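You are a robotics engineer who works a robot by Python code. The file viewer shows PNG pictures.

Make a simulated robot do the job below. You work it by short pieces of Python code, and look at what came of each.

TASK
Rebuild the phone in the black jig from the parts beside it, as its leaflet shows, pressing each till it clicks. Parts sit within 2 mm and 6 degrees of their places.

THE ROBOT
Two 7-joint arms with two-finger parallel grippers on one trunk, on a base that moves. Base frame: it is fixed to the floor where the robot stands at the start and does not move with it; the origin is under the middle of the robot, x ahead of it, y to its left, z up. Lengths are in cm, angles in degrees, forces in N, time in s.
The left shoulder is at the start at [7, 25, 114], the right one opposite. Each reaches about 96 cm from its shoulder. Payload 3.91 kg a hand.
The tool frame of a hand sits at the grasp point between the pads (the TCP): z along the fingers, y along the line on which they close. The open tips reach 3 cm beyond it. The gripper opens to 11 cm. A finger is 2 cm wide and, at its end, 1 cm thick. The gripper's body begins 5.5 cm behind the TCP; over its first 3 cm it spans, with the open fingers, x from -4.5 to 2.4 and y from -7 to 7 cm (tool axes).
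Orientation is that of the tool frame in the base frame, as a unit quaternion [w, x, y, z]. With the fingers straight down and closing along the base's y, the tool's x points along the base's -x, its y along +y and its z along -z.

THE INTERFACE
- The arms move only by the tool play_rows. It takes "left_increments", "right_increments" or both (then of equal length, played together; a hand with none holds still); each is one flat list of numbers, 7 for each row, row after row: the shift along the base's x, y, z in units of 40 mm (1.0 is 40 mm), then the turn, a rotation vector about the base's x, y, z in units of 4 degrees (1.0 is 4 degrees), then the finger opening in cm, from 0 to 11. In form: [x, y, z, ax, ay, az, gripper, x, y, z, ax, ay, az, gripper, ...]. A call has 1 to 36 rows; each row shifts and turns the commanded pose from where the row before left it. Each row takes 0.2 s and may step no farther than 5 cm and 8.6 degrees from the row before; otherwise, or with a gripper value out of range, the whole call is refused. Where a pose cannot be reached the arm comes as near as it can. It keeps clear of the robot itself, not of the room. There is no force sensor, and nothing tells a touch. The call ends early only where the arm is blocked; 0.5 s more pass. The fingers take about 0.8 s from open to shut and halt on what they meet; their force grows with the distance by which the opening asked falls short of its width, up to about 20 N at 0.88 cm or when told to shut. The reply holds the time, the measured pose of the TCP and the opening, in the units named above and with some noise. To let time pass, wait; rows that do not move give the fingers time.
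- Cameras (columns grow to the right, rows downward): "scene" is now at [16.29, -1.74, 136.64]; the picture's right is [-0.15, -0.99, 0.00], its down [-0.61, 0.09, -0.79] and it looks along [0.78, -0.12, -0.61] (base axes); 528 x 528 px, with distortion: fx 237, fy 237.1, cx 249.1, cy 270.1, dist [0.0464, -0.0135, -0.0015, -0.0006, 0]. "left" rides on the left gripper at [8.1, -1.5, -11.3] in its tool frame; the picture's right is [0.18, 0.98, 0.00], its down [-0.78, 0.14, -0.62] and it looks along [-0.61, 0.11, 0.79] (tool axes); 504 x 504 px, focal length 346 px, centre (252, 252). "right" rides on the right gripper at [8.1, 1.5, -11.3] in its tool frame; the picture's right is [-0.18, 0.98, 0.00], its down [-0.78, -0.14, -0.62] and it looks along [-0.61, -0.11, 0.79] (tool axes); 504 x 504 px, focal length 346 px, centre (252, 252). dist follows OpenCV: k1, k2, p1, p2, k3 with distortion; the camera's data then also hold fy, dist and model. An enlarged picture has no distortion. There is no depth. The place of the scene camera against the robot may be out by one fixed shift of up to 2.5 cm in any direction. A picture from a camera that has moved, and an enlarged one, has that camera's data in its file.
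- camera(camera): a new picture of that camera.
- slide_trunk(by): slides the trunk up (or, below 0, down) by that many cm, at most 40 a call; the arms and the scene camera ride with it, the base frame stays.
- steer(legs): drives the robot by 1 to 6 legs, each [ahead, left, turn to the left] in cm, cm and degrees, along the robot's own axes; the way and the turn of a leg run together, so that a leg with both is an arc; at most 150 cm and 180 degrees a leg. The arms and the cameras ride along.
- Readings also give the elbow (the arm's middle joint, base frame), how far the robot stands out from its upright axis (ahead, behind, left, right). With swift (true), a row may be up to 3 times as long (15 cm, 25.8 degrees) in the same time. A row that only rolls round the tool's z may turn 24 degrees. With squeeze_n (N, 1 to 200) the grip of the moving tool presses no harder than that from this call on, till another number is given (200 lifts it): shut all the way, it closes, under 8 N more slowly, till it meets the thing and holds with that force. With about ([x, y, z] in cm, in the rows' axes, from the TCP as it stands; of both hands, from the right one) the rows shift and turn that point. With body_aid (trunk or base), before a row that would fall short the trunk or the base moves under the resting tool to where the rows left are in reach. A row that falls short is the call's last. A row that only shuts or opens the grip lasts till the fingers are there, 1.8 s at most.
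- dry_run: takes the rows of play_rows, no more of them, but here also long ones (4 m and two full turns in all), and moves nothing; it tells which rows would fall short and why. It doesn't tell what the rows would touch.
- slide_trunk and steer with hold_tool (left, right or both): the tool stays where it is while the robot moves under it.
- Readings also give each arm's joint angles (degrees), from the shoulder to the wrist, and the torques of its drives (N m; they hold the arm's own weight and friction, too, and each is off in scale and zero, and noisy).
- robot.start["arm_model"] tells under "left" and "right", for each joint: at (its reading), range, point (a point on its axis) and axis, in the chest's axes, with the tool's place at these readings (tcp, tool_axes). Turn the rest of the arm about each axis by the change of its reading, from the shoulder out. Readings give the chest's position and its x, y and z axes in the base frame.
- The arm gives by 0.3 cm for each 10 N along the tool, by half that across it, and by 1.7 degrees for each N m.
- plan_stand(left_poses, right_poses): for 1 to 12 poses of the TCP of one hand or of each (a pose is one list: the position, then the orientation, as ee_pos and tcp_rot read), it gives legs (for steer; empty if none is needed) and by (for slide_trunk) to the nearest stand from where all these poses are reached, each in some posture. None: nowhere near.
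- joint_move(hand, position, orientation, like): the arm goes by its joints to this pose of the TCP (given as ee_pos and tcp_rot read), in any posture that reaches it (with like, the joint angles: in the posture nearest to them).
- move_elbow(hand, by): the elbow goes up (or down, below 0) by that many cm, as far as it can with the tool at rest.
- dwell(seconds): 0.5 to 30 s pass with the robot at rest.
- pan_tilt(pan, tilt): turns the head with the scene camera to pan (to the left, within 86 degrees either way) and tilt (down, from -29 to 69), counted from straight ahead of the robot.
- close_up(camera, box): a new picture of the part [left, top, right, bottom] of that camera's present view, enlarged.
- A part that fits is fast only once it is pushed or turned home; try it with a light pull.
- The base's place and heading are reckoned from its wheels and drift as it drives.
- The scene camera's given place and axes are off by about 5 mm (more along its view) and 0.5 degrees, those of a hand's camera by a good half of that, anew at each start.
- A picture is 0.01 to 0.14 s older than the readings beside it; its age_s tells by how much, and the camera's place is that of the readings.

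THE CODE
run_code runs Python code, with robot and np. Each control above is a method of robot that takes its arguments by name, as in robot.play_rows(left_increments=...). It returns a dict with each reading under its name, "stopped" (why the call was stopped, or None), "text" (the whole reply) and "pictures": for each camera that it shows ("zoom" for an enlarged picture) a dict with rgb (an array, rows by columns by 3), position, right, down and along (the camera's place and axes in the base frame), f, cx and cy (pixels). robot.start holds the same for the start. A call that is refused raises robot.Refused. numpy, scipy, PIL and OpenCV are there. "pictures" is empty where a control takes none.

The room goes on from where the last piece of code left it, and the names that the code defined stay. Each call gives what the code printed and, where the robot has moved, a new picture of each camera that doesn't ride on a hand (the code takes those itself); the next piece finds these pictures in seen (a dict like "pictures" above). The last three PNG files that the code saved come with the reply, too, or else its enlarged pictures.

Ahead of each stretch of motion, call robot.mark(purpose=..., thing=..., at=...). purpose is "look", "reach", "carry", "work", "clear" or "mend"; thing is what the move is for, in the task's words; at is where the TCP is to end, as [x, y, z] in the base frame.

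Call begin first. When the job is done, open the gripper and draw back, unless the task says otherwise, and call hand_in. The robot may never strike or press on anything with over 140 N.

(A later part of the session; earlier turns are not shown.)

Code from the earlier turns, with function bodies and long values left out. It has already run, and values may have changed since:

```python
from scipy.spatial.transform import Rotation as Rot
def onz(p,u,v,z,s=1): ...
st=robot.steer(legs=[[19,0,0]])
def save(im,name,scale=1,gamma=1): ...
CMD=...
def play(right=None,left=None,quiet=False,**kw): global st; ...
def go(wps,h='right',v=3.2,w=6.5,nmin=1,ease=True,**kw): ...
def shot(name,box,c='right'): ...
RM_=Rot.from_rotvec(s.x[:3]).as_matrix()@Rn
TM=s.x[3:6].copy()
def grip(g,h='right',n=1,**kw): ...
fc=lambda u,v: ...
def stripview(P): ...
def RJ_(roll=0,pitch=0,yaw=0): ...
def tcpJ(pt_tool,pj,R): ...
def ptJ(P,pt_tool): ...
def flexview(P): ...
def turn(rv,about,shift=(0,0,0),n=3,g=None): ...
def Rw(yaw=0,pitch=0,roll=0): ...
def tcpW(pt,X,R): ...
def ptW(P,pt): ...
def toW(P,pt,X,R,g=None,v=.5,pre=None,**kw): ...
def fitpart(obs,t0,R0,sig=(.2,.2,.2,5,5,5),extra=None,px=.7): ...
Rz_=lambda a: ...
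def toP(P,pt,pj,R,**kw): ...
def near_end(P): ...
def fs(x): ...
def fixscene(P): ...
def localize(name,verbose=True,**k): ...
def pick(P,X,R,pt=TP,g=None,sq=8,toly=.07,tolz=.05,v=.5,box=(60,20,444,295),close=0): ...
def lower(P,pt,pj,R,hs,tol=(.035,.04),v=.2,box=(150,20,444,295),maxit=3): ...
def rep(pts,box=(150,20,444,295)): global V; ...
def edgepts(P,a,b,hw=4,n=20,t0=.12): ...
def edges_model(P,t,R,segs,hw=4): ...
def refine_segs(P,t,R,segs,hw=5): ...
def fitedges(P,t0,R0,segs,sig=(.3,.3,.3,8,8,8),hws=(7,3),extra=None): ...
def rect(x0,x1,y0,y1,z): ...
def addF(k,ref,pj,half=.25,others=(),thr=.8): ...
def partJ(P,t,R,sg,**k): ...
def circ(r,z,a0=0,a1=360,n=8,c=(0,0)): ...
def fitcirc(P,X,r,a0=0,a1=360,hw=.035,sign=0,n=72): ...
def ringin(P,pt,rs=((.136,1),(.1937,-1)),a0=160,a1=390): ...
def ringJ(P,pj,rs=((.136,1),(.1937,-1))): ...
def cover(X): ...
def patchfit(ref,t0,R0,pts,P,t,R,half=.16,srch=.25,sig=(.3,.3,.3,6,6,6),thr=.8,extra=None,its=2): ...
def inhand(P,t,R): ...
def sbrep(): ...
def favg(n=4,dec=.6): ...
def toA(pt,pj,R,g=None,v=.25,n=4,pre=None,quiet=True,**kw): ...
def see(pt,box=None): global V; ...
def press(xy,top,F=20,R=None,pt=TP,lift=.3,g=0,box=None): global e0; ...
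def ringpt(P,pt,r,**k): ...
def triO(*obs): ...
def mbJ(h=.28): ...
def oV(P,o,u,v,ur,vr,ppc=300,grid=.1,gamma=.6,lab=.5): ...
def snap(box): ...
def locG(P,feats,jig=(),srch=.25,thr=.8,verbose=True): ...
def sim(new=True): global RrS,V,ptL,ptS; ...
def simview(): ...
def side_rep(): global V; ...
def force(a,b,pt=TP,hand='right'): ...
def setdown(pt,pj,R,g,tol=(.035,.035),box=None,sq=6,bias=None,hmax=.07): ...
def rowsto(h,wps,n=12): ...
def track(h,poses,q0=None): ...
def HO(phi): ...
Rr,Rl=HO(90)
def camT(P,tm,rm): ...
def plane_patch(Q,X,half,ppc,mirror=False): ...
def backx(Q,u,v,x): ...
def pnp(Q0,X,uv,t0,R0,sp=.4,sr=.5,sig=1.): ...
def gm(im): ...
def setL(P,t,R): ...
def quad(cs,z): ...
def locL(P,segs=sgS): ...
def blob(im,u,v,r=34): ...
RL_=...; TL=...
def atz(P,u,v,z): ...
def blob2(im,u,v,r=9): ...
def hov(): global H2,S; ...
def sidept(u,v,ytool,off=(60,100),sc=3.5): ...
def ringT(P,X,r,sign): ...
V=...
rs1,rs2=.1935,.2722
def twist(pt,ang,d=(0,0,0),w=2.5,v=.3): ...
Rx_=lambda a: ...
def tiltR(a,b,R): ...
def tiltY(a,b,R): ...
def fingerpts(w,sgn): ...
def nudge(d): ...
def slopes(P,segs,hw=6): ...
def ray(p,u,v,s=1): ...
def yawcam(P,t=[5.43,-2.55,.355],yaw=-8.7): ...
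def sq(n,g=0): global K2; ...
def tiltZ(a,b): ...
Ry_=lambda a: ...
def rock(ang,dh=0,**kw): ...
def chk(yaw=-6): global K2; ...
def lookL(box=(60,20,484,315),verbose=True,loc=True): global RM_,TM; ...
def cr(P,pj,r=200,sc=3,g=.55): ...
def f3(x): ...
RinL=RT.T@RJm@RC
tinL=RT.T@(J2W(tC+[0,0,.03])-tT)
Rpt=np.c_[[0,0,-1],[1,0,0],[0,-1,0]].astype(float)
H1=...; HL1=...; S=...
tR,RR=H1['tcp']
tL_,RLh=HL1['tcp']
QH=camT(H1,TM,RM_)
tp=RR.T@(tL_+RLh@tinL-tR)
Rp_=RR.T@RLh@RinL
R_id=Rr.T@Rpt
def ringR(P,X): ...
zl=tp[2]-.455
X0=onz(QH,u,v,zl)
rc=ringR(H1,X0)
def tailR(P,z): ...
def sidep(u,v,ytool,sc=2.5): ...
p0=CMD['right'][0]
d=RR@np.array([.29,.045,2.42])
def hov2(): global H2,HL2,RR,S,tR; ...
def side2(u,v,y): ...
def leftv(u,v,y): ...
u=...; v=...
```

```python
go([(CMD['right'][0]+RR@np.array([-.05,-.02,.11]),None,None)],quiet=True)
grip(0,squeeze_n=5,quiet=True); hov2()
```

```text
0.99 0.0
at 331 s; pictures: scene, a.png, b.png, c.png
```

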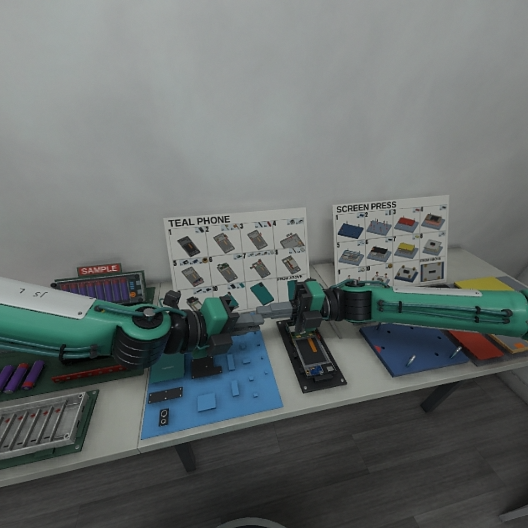

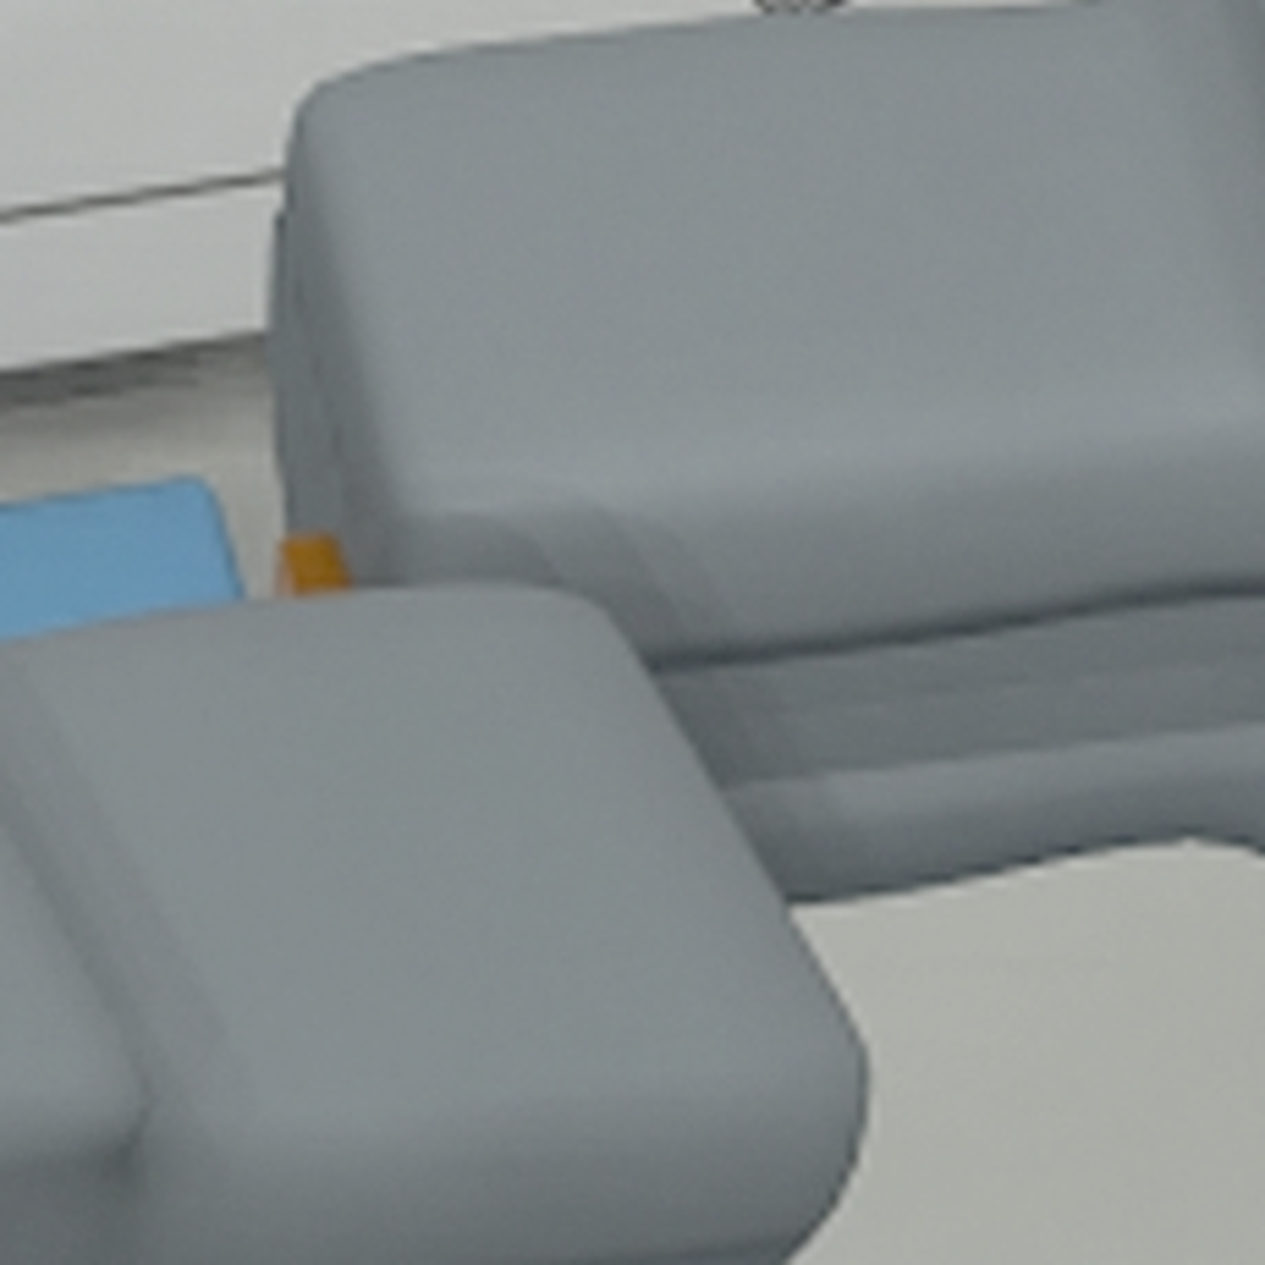

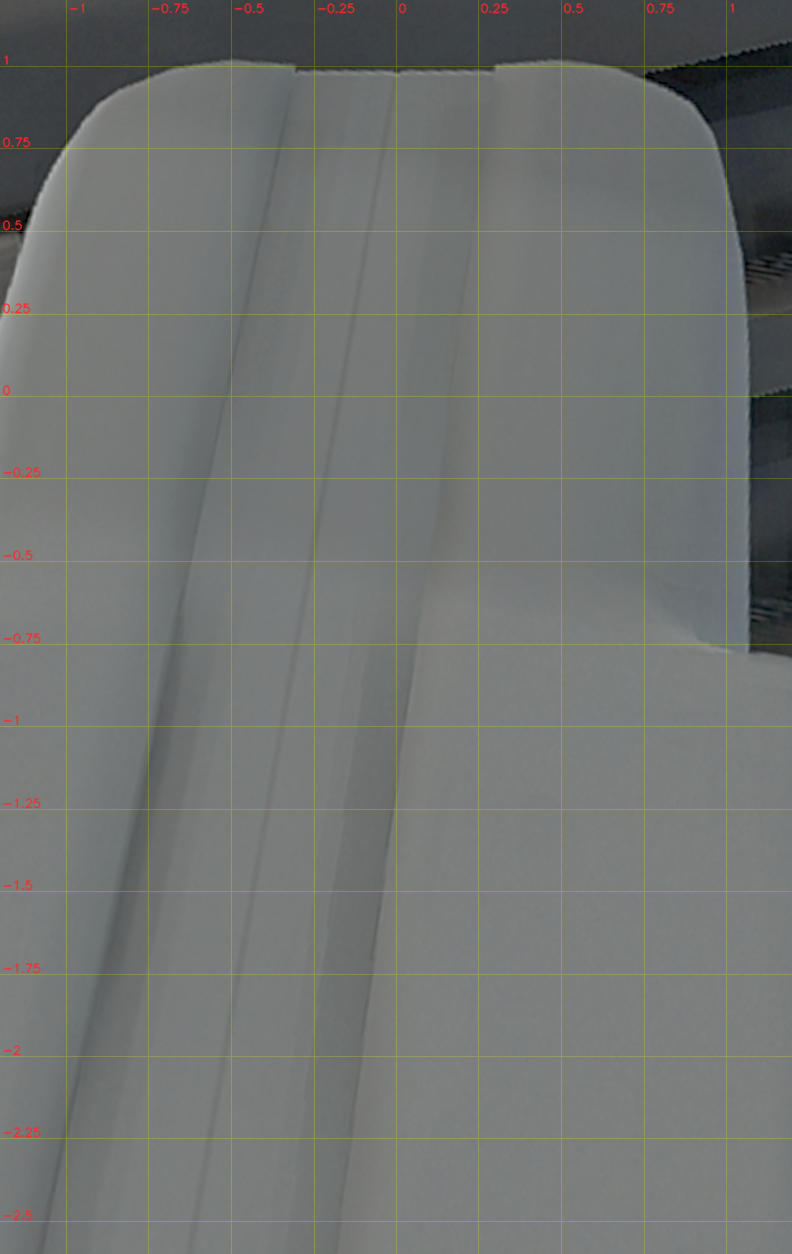

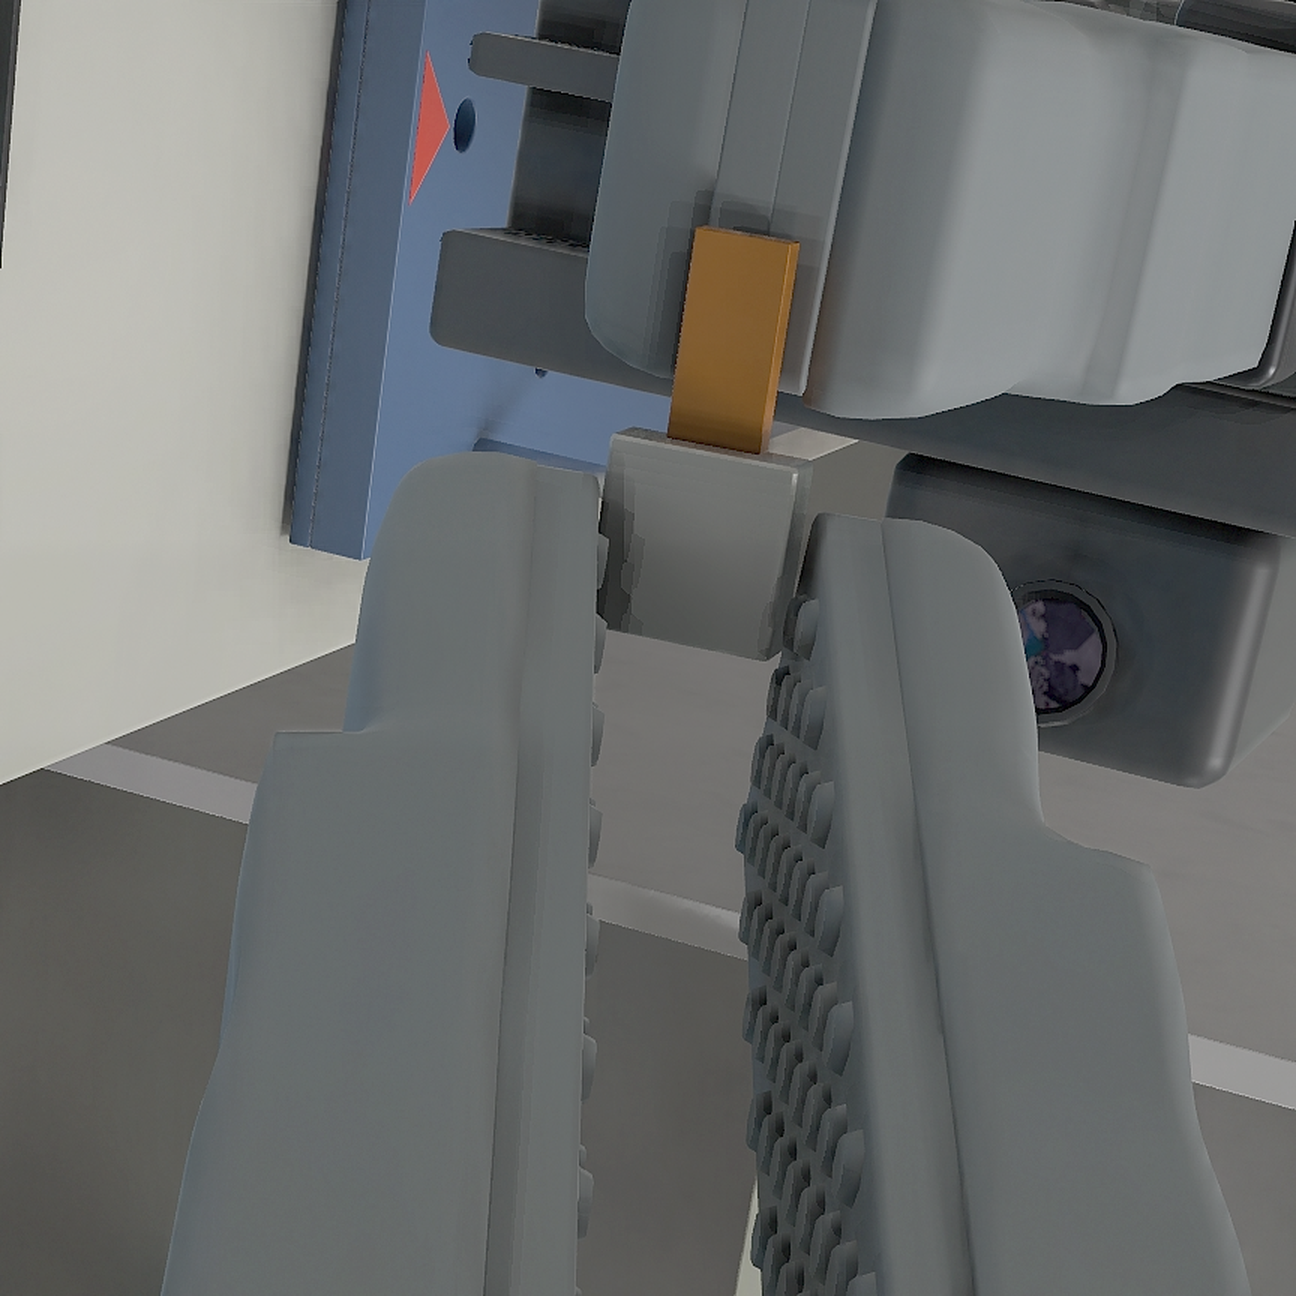

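```python
import inspect
print(CMD)
print(tinL,RinL)
print(Rr)
hov2()
```

```text
{'right': [array([ 68.019, -10.949,  97.99 ]), array([[ 1.,  0.,  0.],
       [ 0.,  0.,  1.],
       [ 0., -1.,  0.]]), 0], 'left': [array([64.409, -5.855, 99.029]), array([[ 0.952, -0.004,  0.308],
       [ 0.279, -0.409, -0.869],
       [ 0.129,  0.913, -0.388]]), np.float64(0.0)]}
[ 0.782 -0.069  2.752] [[-0.129  0.952 -0.279]
 [-0.913 -0.004  0.409]
 [ 0.388  0.308  0.869]]
[[ 1.  0.  0.]
 [ 0.  0.  1.]
 [ 0. -1.  0.]]
0.99 0.0
at 331 s; pictures: a.png, b.png, c.png
```

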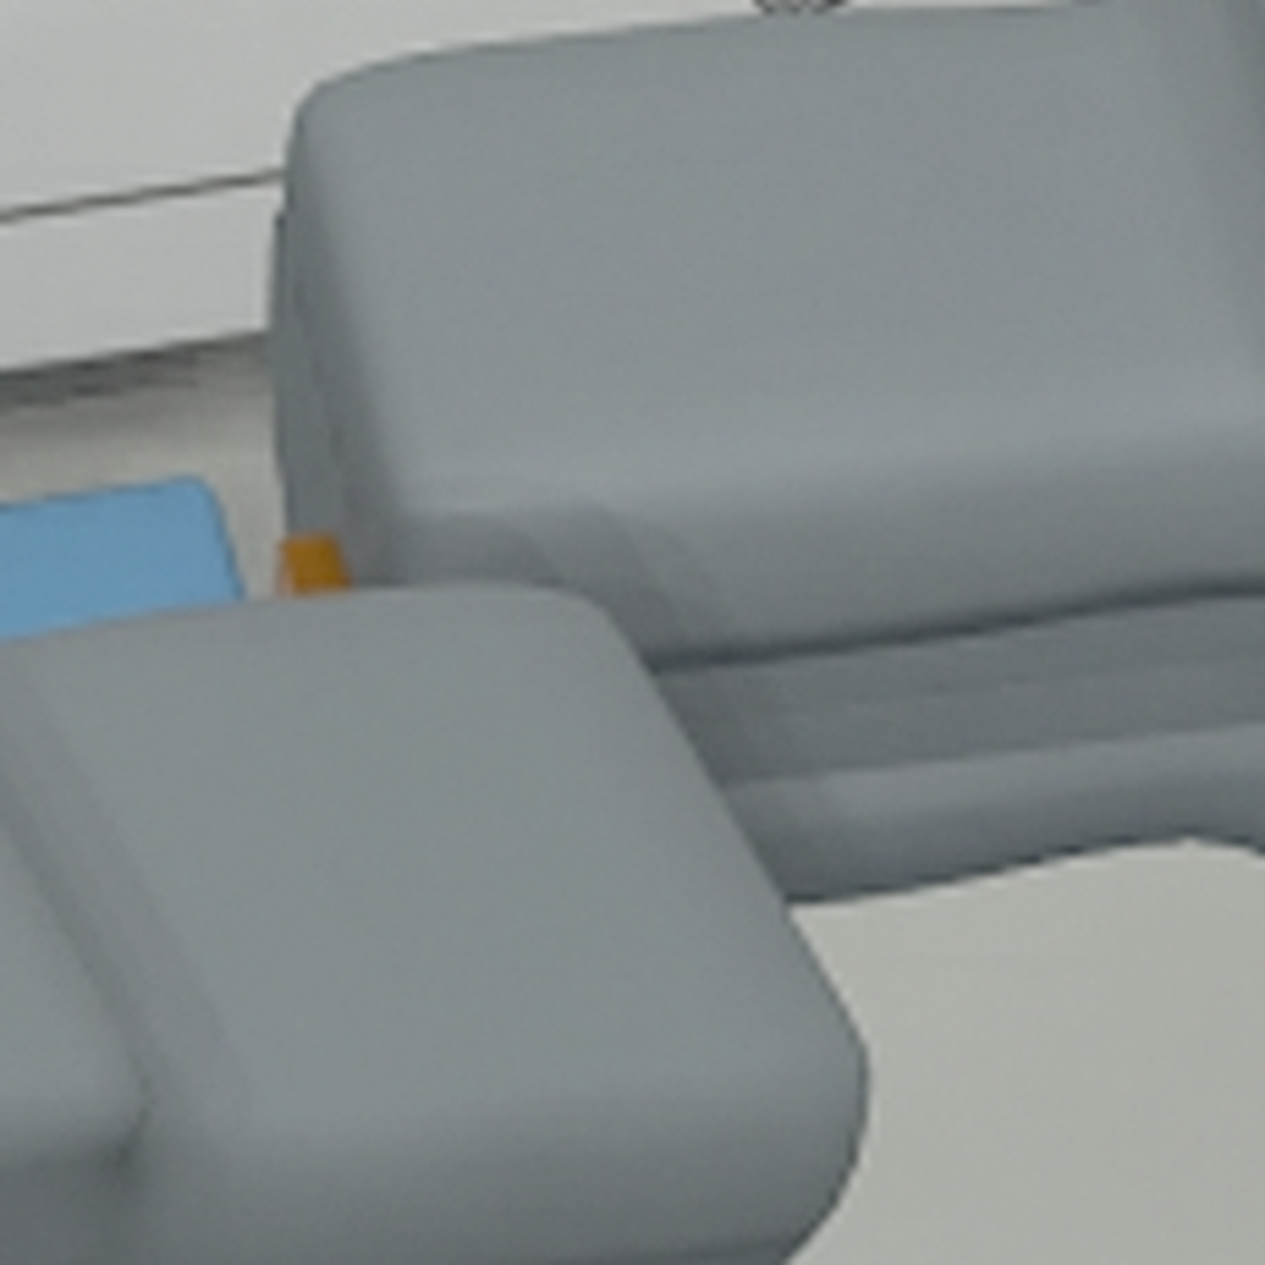

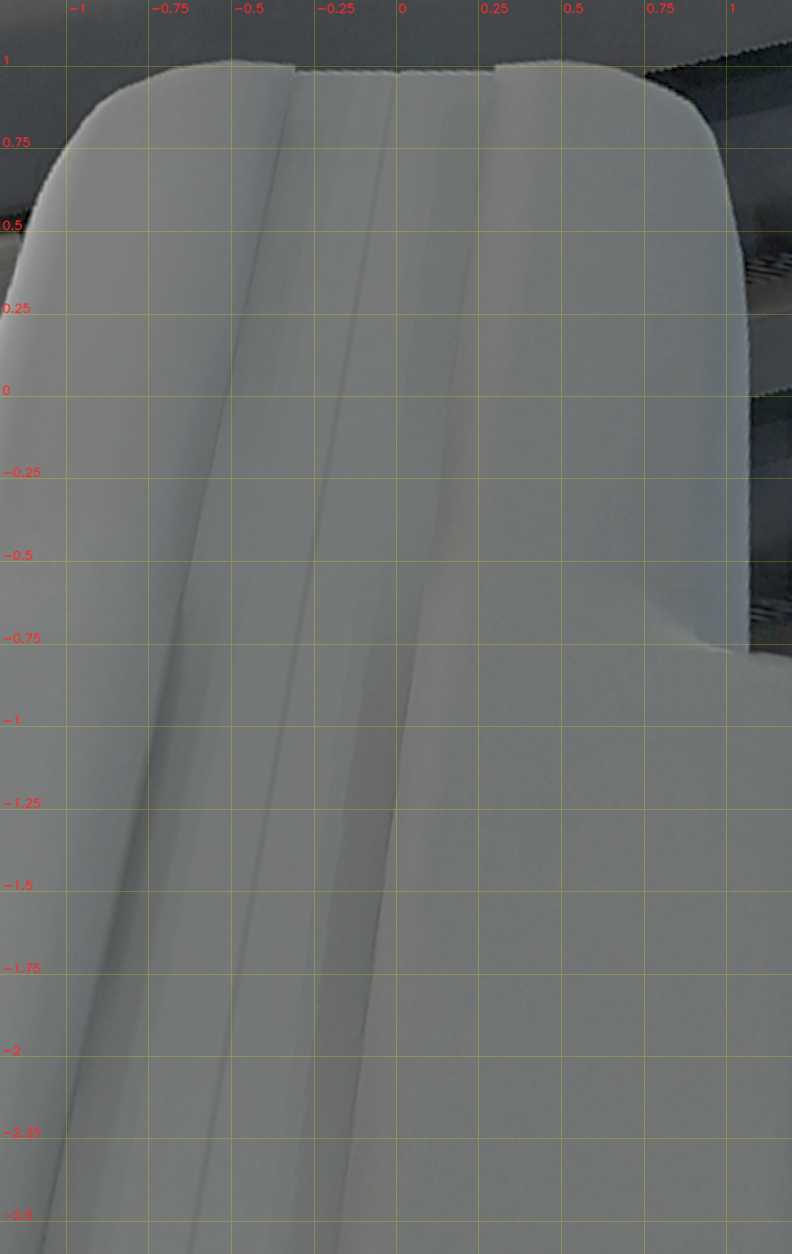

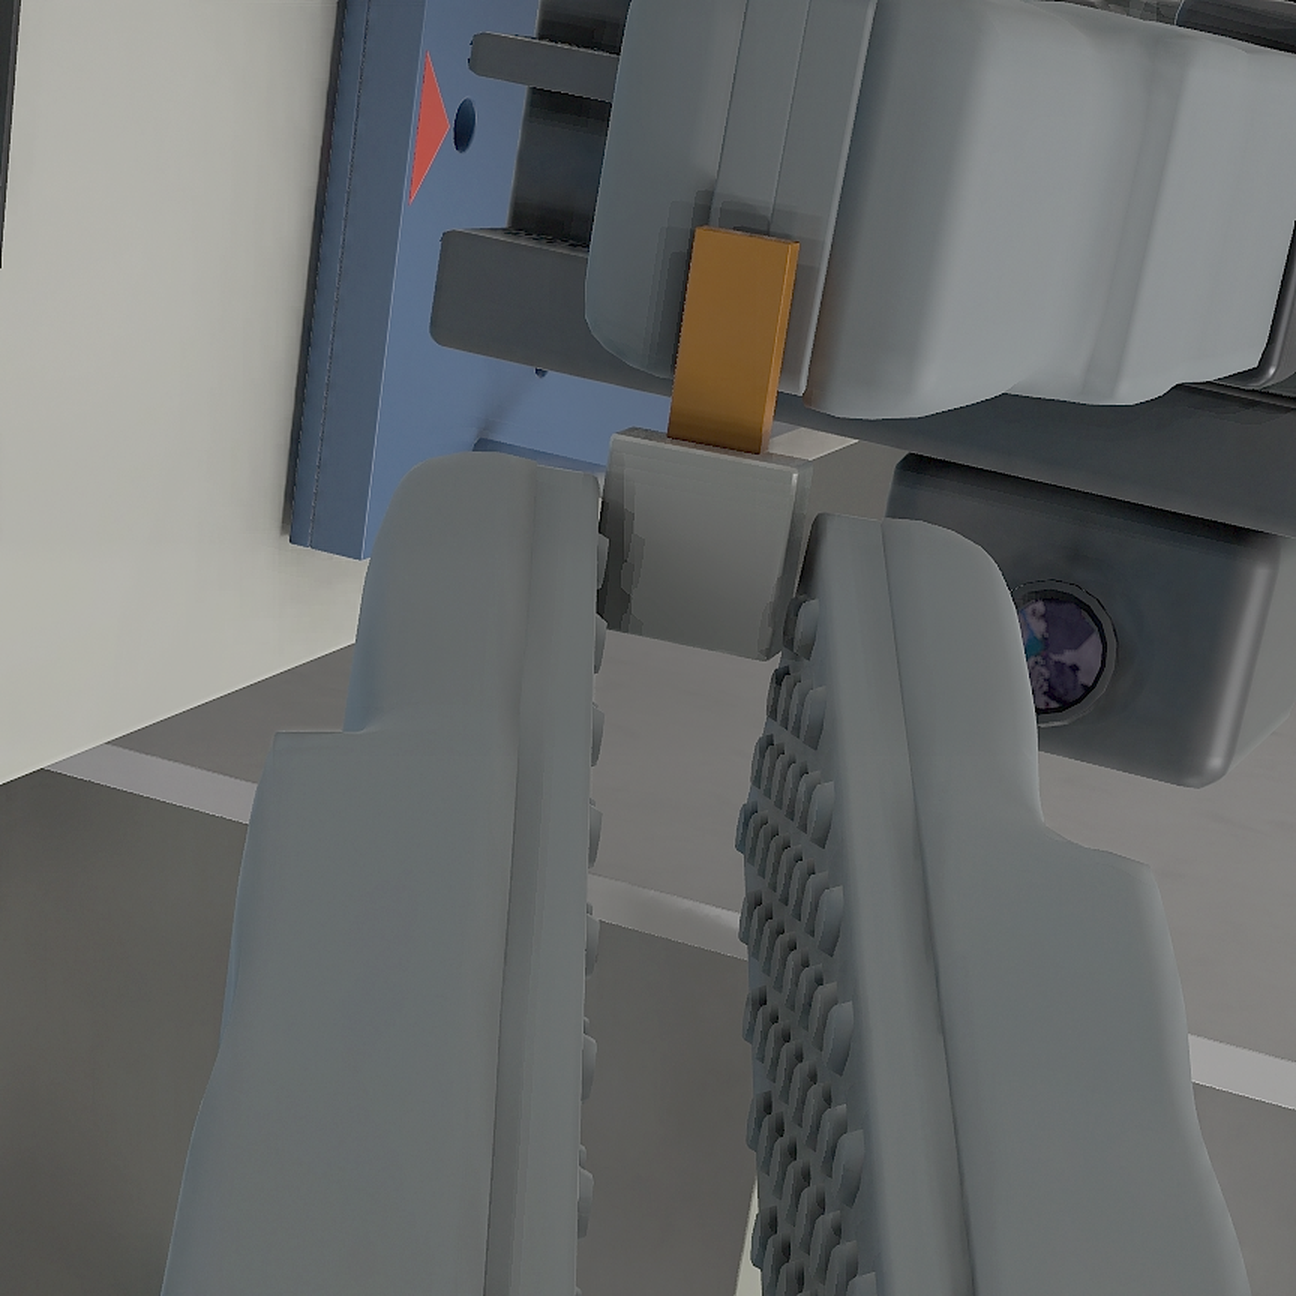

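```python
robot.mark(purpose='mend',thing='small rear camera',at=[68.02,-10.75,98.0])
grip(1.3,squeeze_n=5)
hov2()
```

```text
right t 331.9 cmd [ 68.019 -10.949  97.99 ] err [-0.199  0.199  0.1  ] rot [-0.   -0.16  0.32] w 1.3
0.99 1.3
at 332 s; pictures: scene, a.png, b.png, c.png
```

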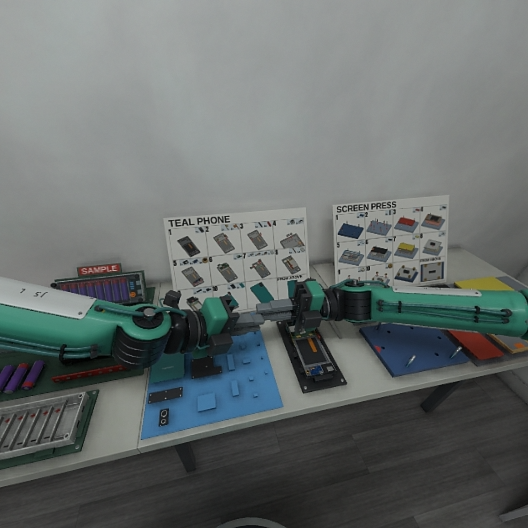

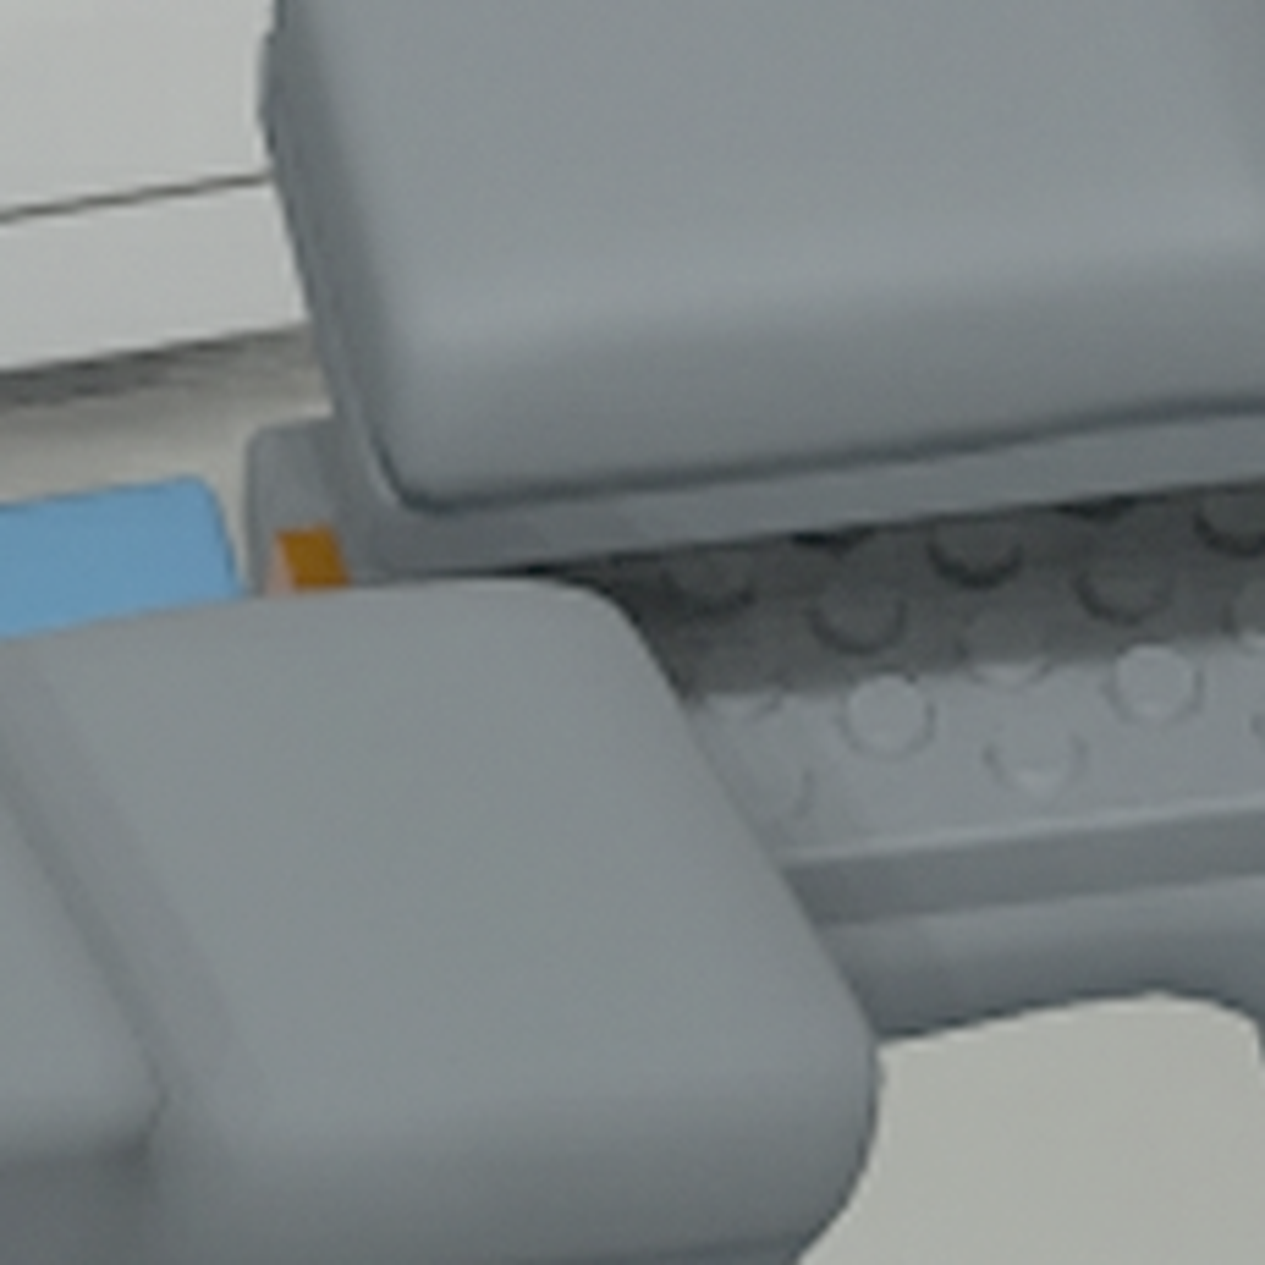

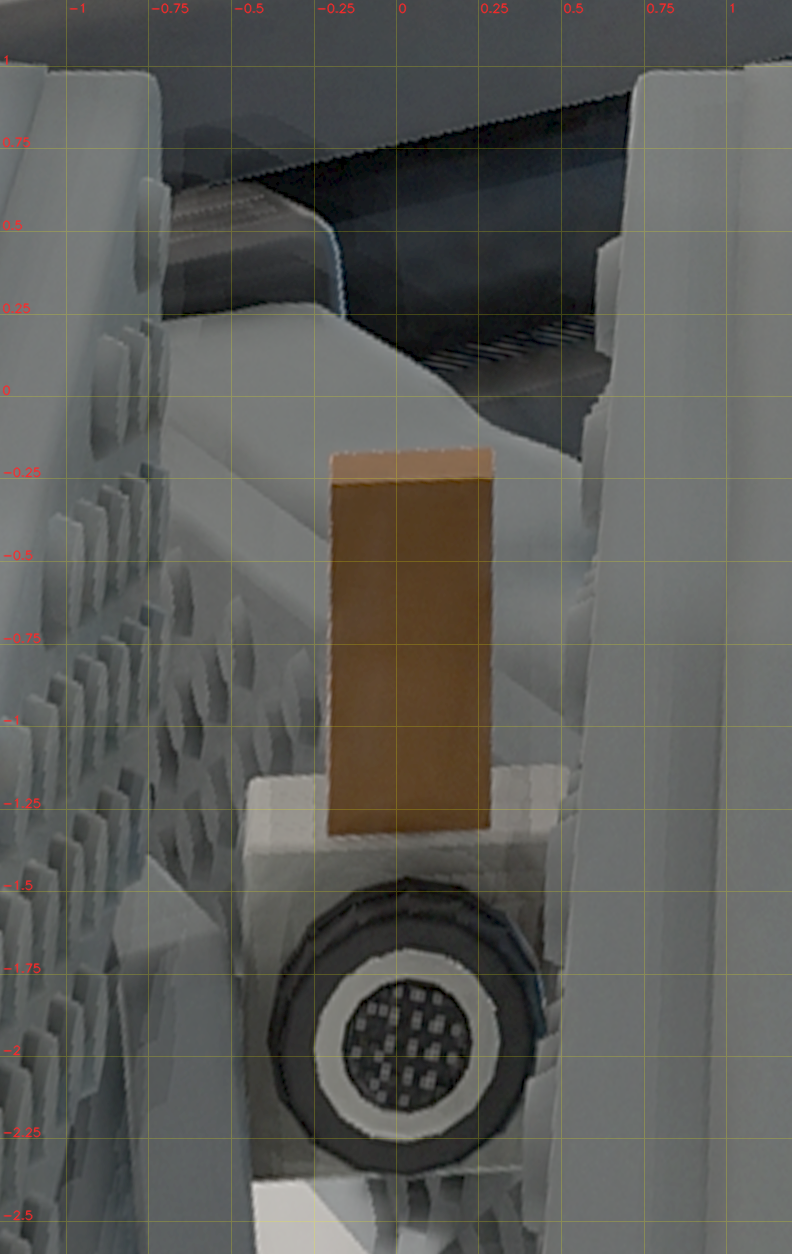

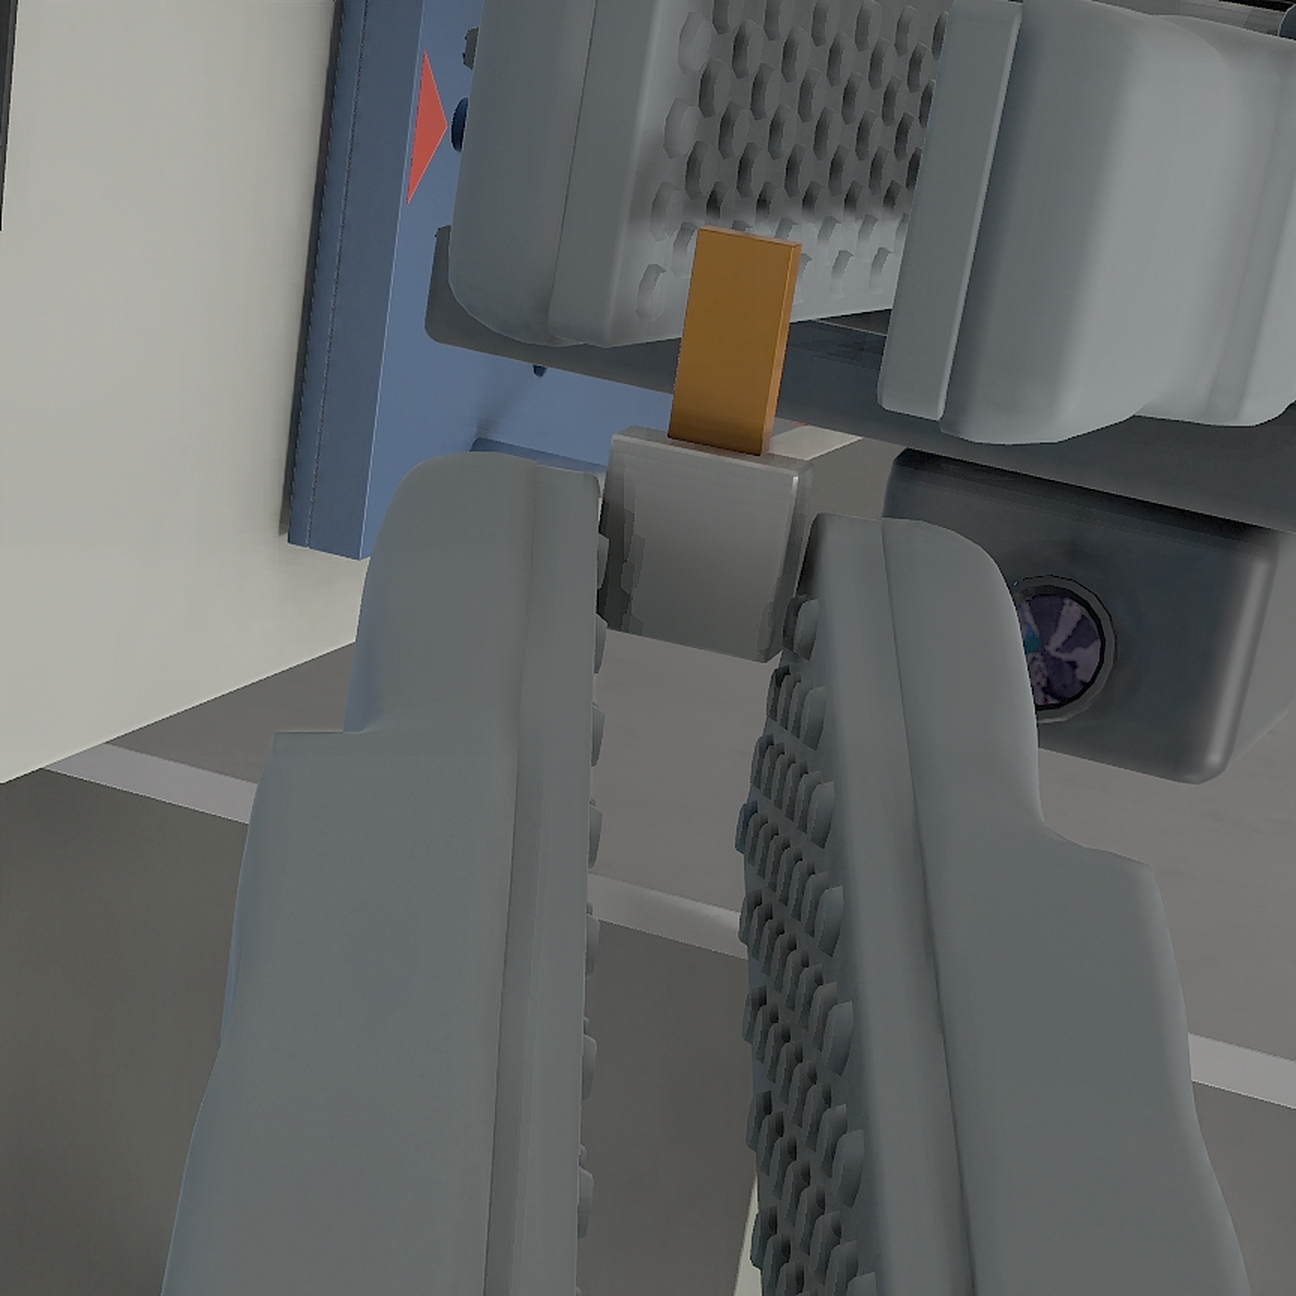

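```python
print(rs1,rs2)
print(side2(333,523,-.21),side2(278,533,-.21))
print(leftv(801,243,-.21),leftv(795,245,-.21),leftv(698,229,.28))
```

```text
0.1935 0.2722
[-0.421 -0.211  2.887] [-0.435 -0.211  3.058]
[-0.31  -0.21   3.353] [-0.318 -0.21   3.444] [-0.334  0.28   3.464]
at 332 s; pictures: none, as the robot has not moved
```

```python
print('low finger far corner',side2(250,435,.72),' upper near corner',side2(432,570,-.72),side2(408,505,-1.04))
print('left view: low finger tip',leftv(610,340,.72),leftv(640,150,.72),' upper',leftv(880,402,-.72),leftv(948,20,-.72))
print(ringR(H2,[-1.965,.03,3.0]))
print(TM)
```

```text
low finger far corner [0.803 0.722 2.891]  upper near corner [-1.101 -0.723  2.732] [-1.122 -1.043  2.82 ]
left view: low finger tip [-0.964  0.72   3.233] [-0.042  0.72   3.242]  upper [-0.975 -0.72   3.259] [ 0.802 -0.72   3.352]
ring [-1.968  0.032  3.   ] [-1.627  0.075  2.518] 0.0041
ring [-1.966  0.032  3.   ] [-1.561  0.083  2.427] 0.0063
[-1.594  0.079  2.472]
[  8.482   1.336 -11.778]
at 332 s; pictures: none, as the robot has not moved
```

```python
go([(CMD['right'][0]+Rr@np.array([0,.02,.19]),None,None)])
hov2()
```

```text
right t 332.4 cmd [ 68.019 -10.759  97.97 ] err [-0.259  0.059  0.1  ] rot [-0.   -0.16  0.32] w 1.3
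0.99 1.3
at 332 s; pictures: scene, a.png, b.png, c.png
```

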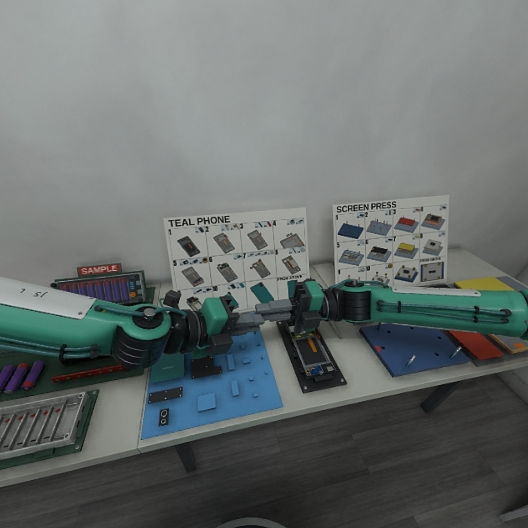

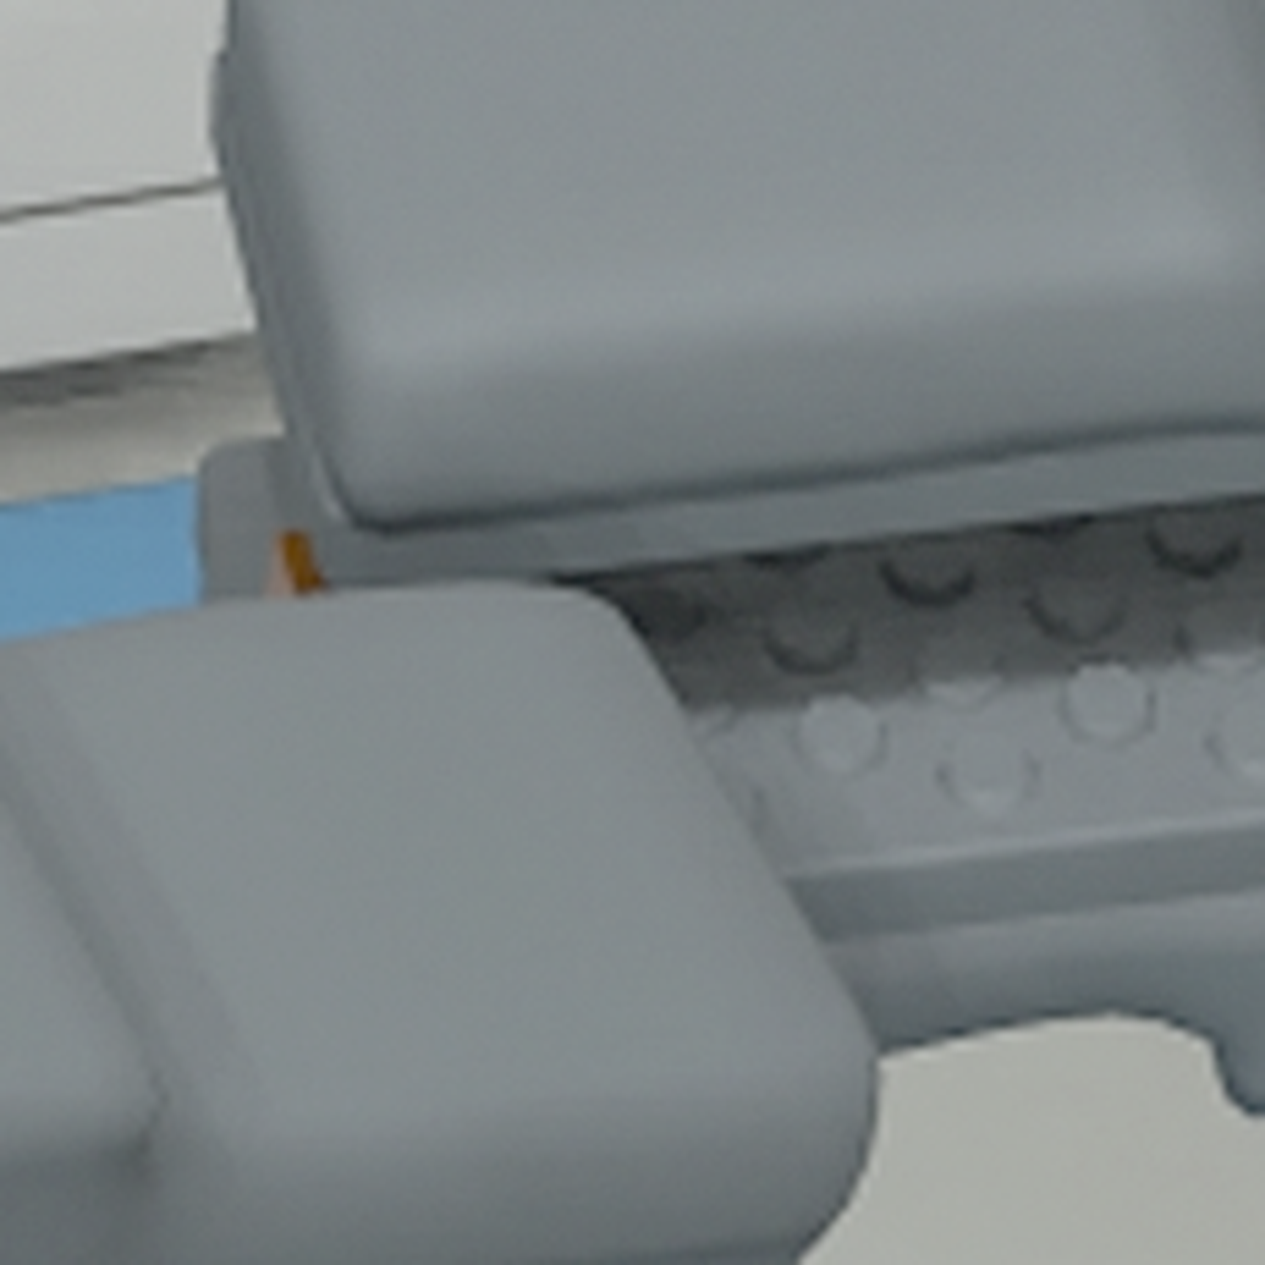

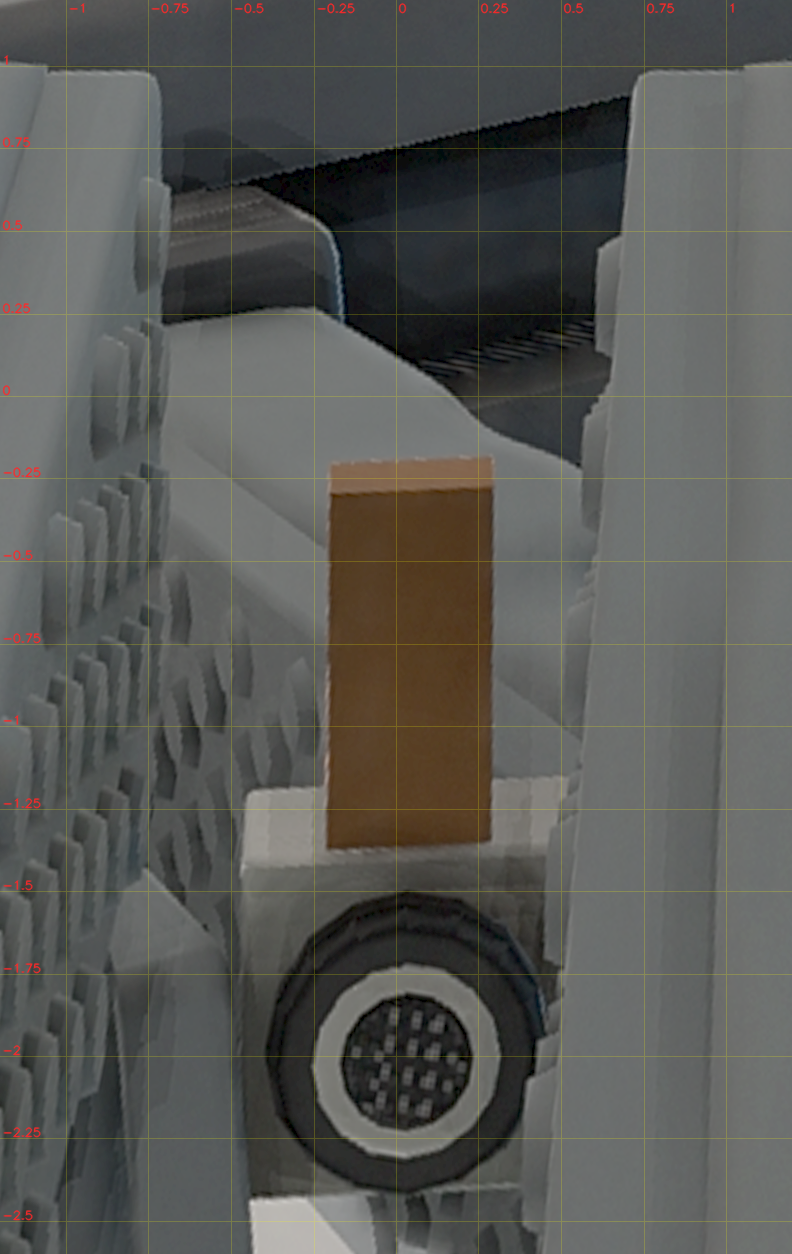

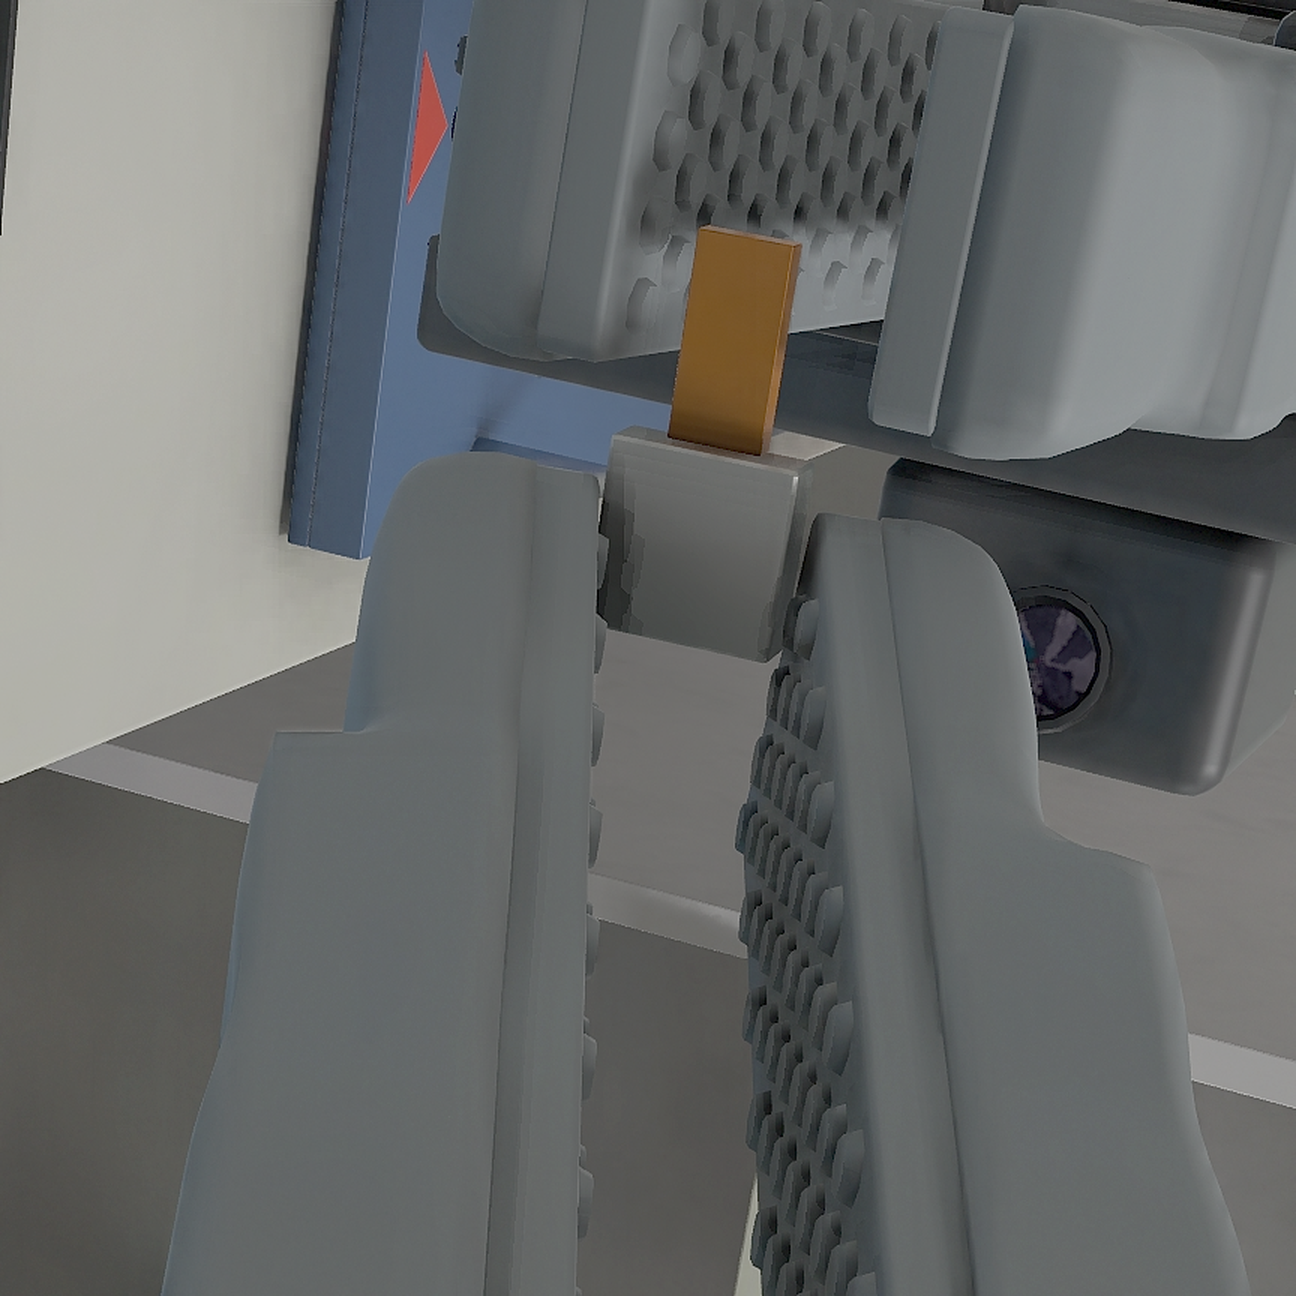

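```python
p=CMD['right'][0]+Rr@np.array([0.02,.02,.05])
play(right=[(p,Rr,1.3),(p,Rr,0)],squeeze_n=5)
hov2()
```

```text
right t 333.3 cmd [ 68.039 -10.709  97.95 ] err [-0.249  0.139  0.04 ] rot [ 0.16 -0.16  0.32] w 0.41
0.97 0.41
at 333 s; pictures: scene, a.png, b.png, c.png
```

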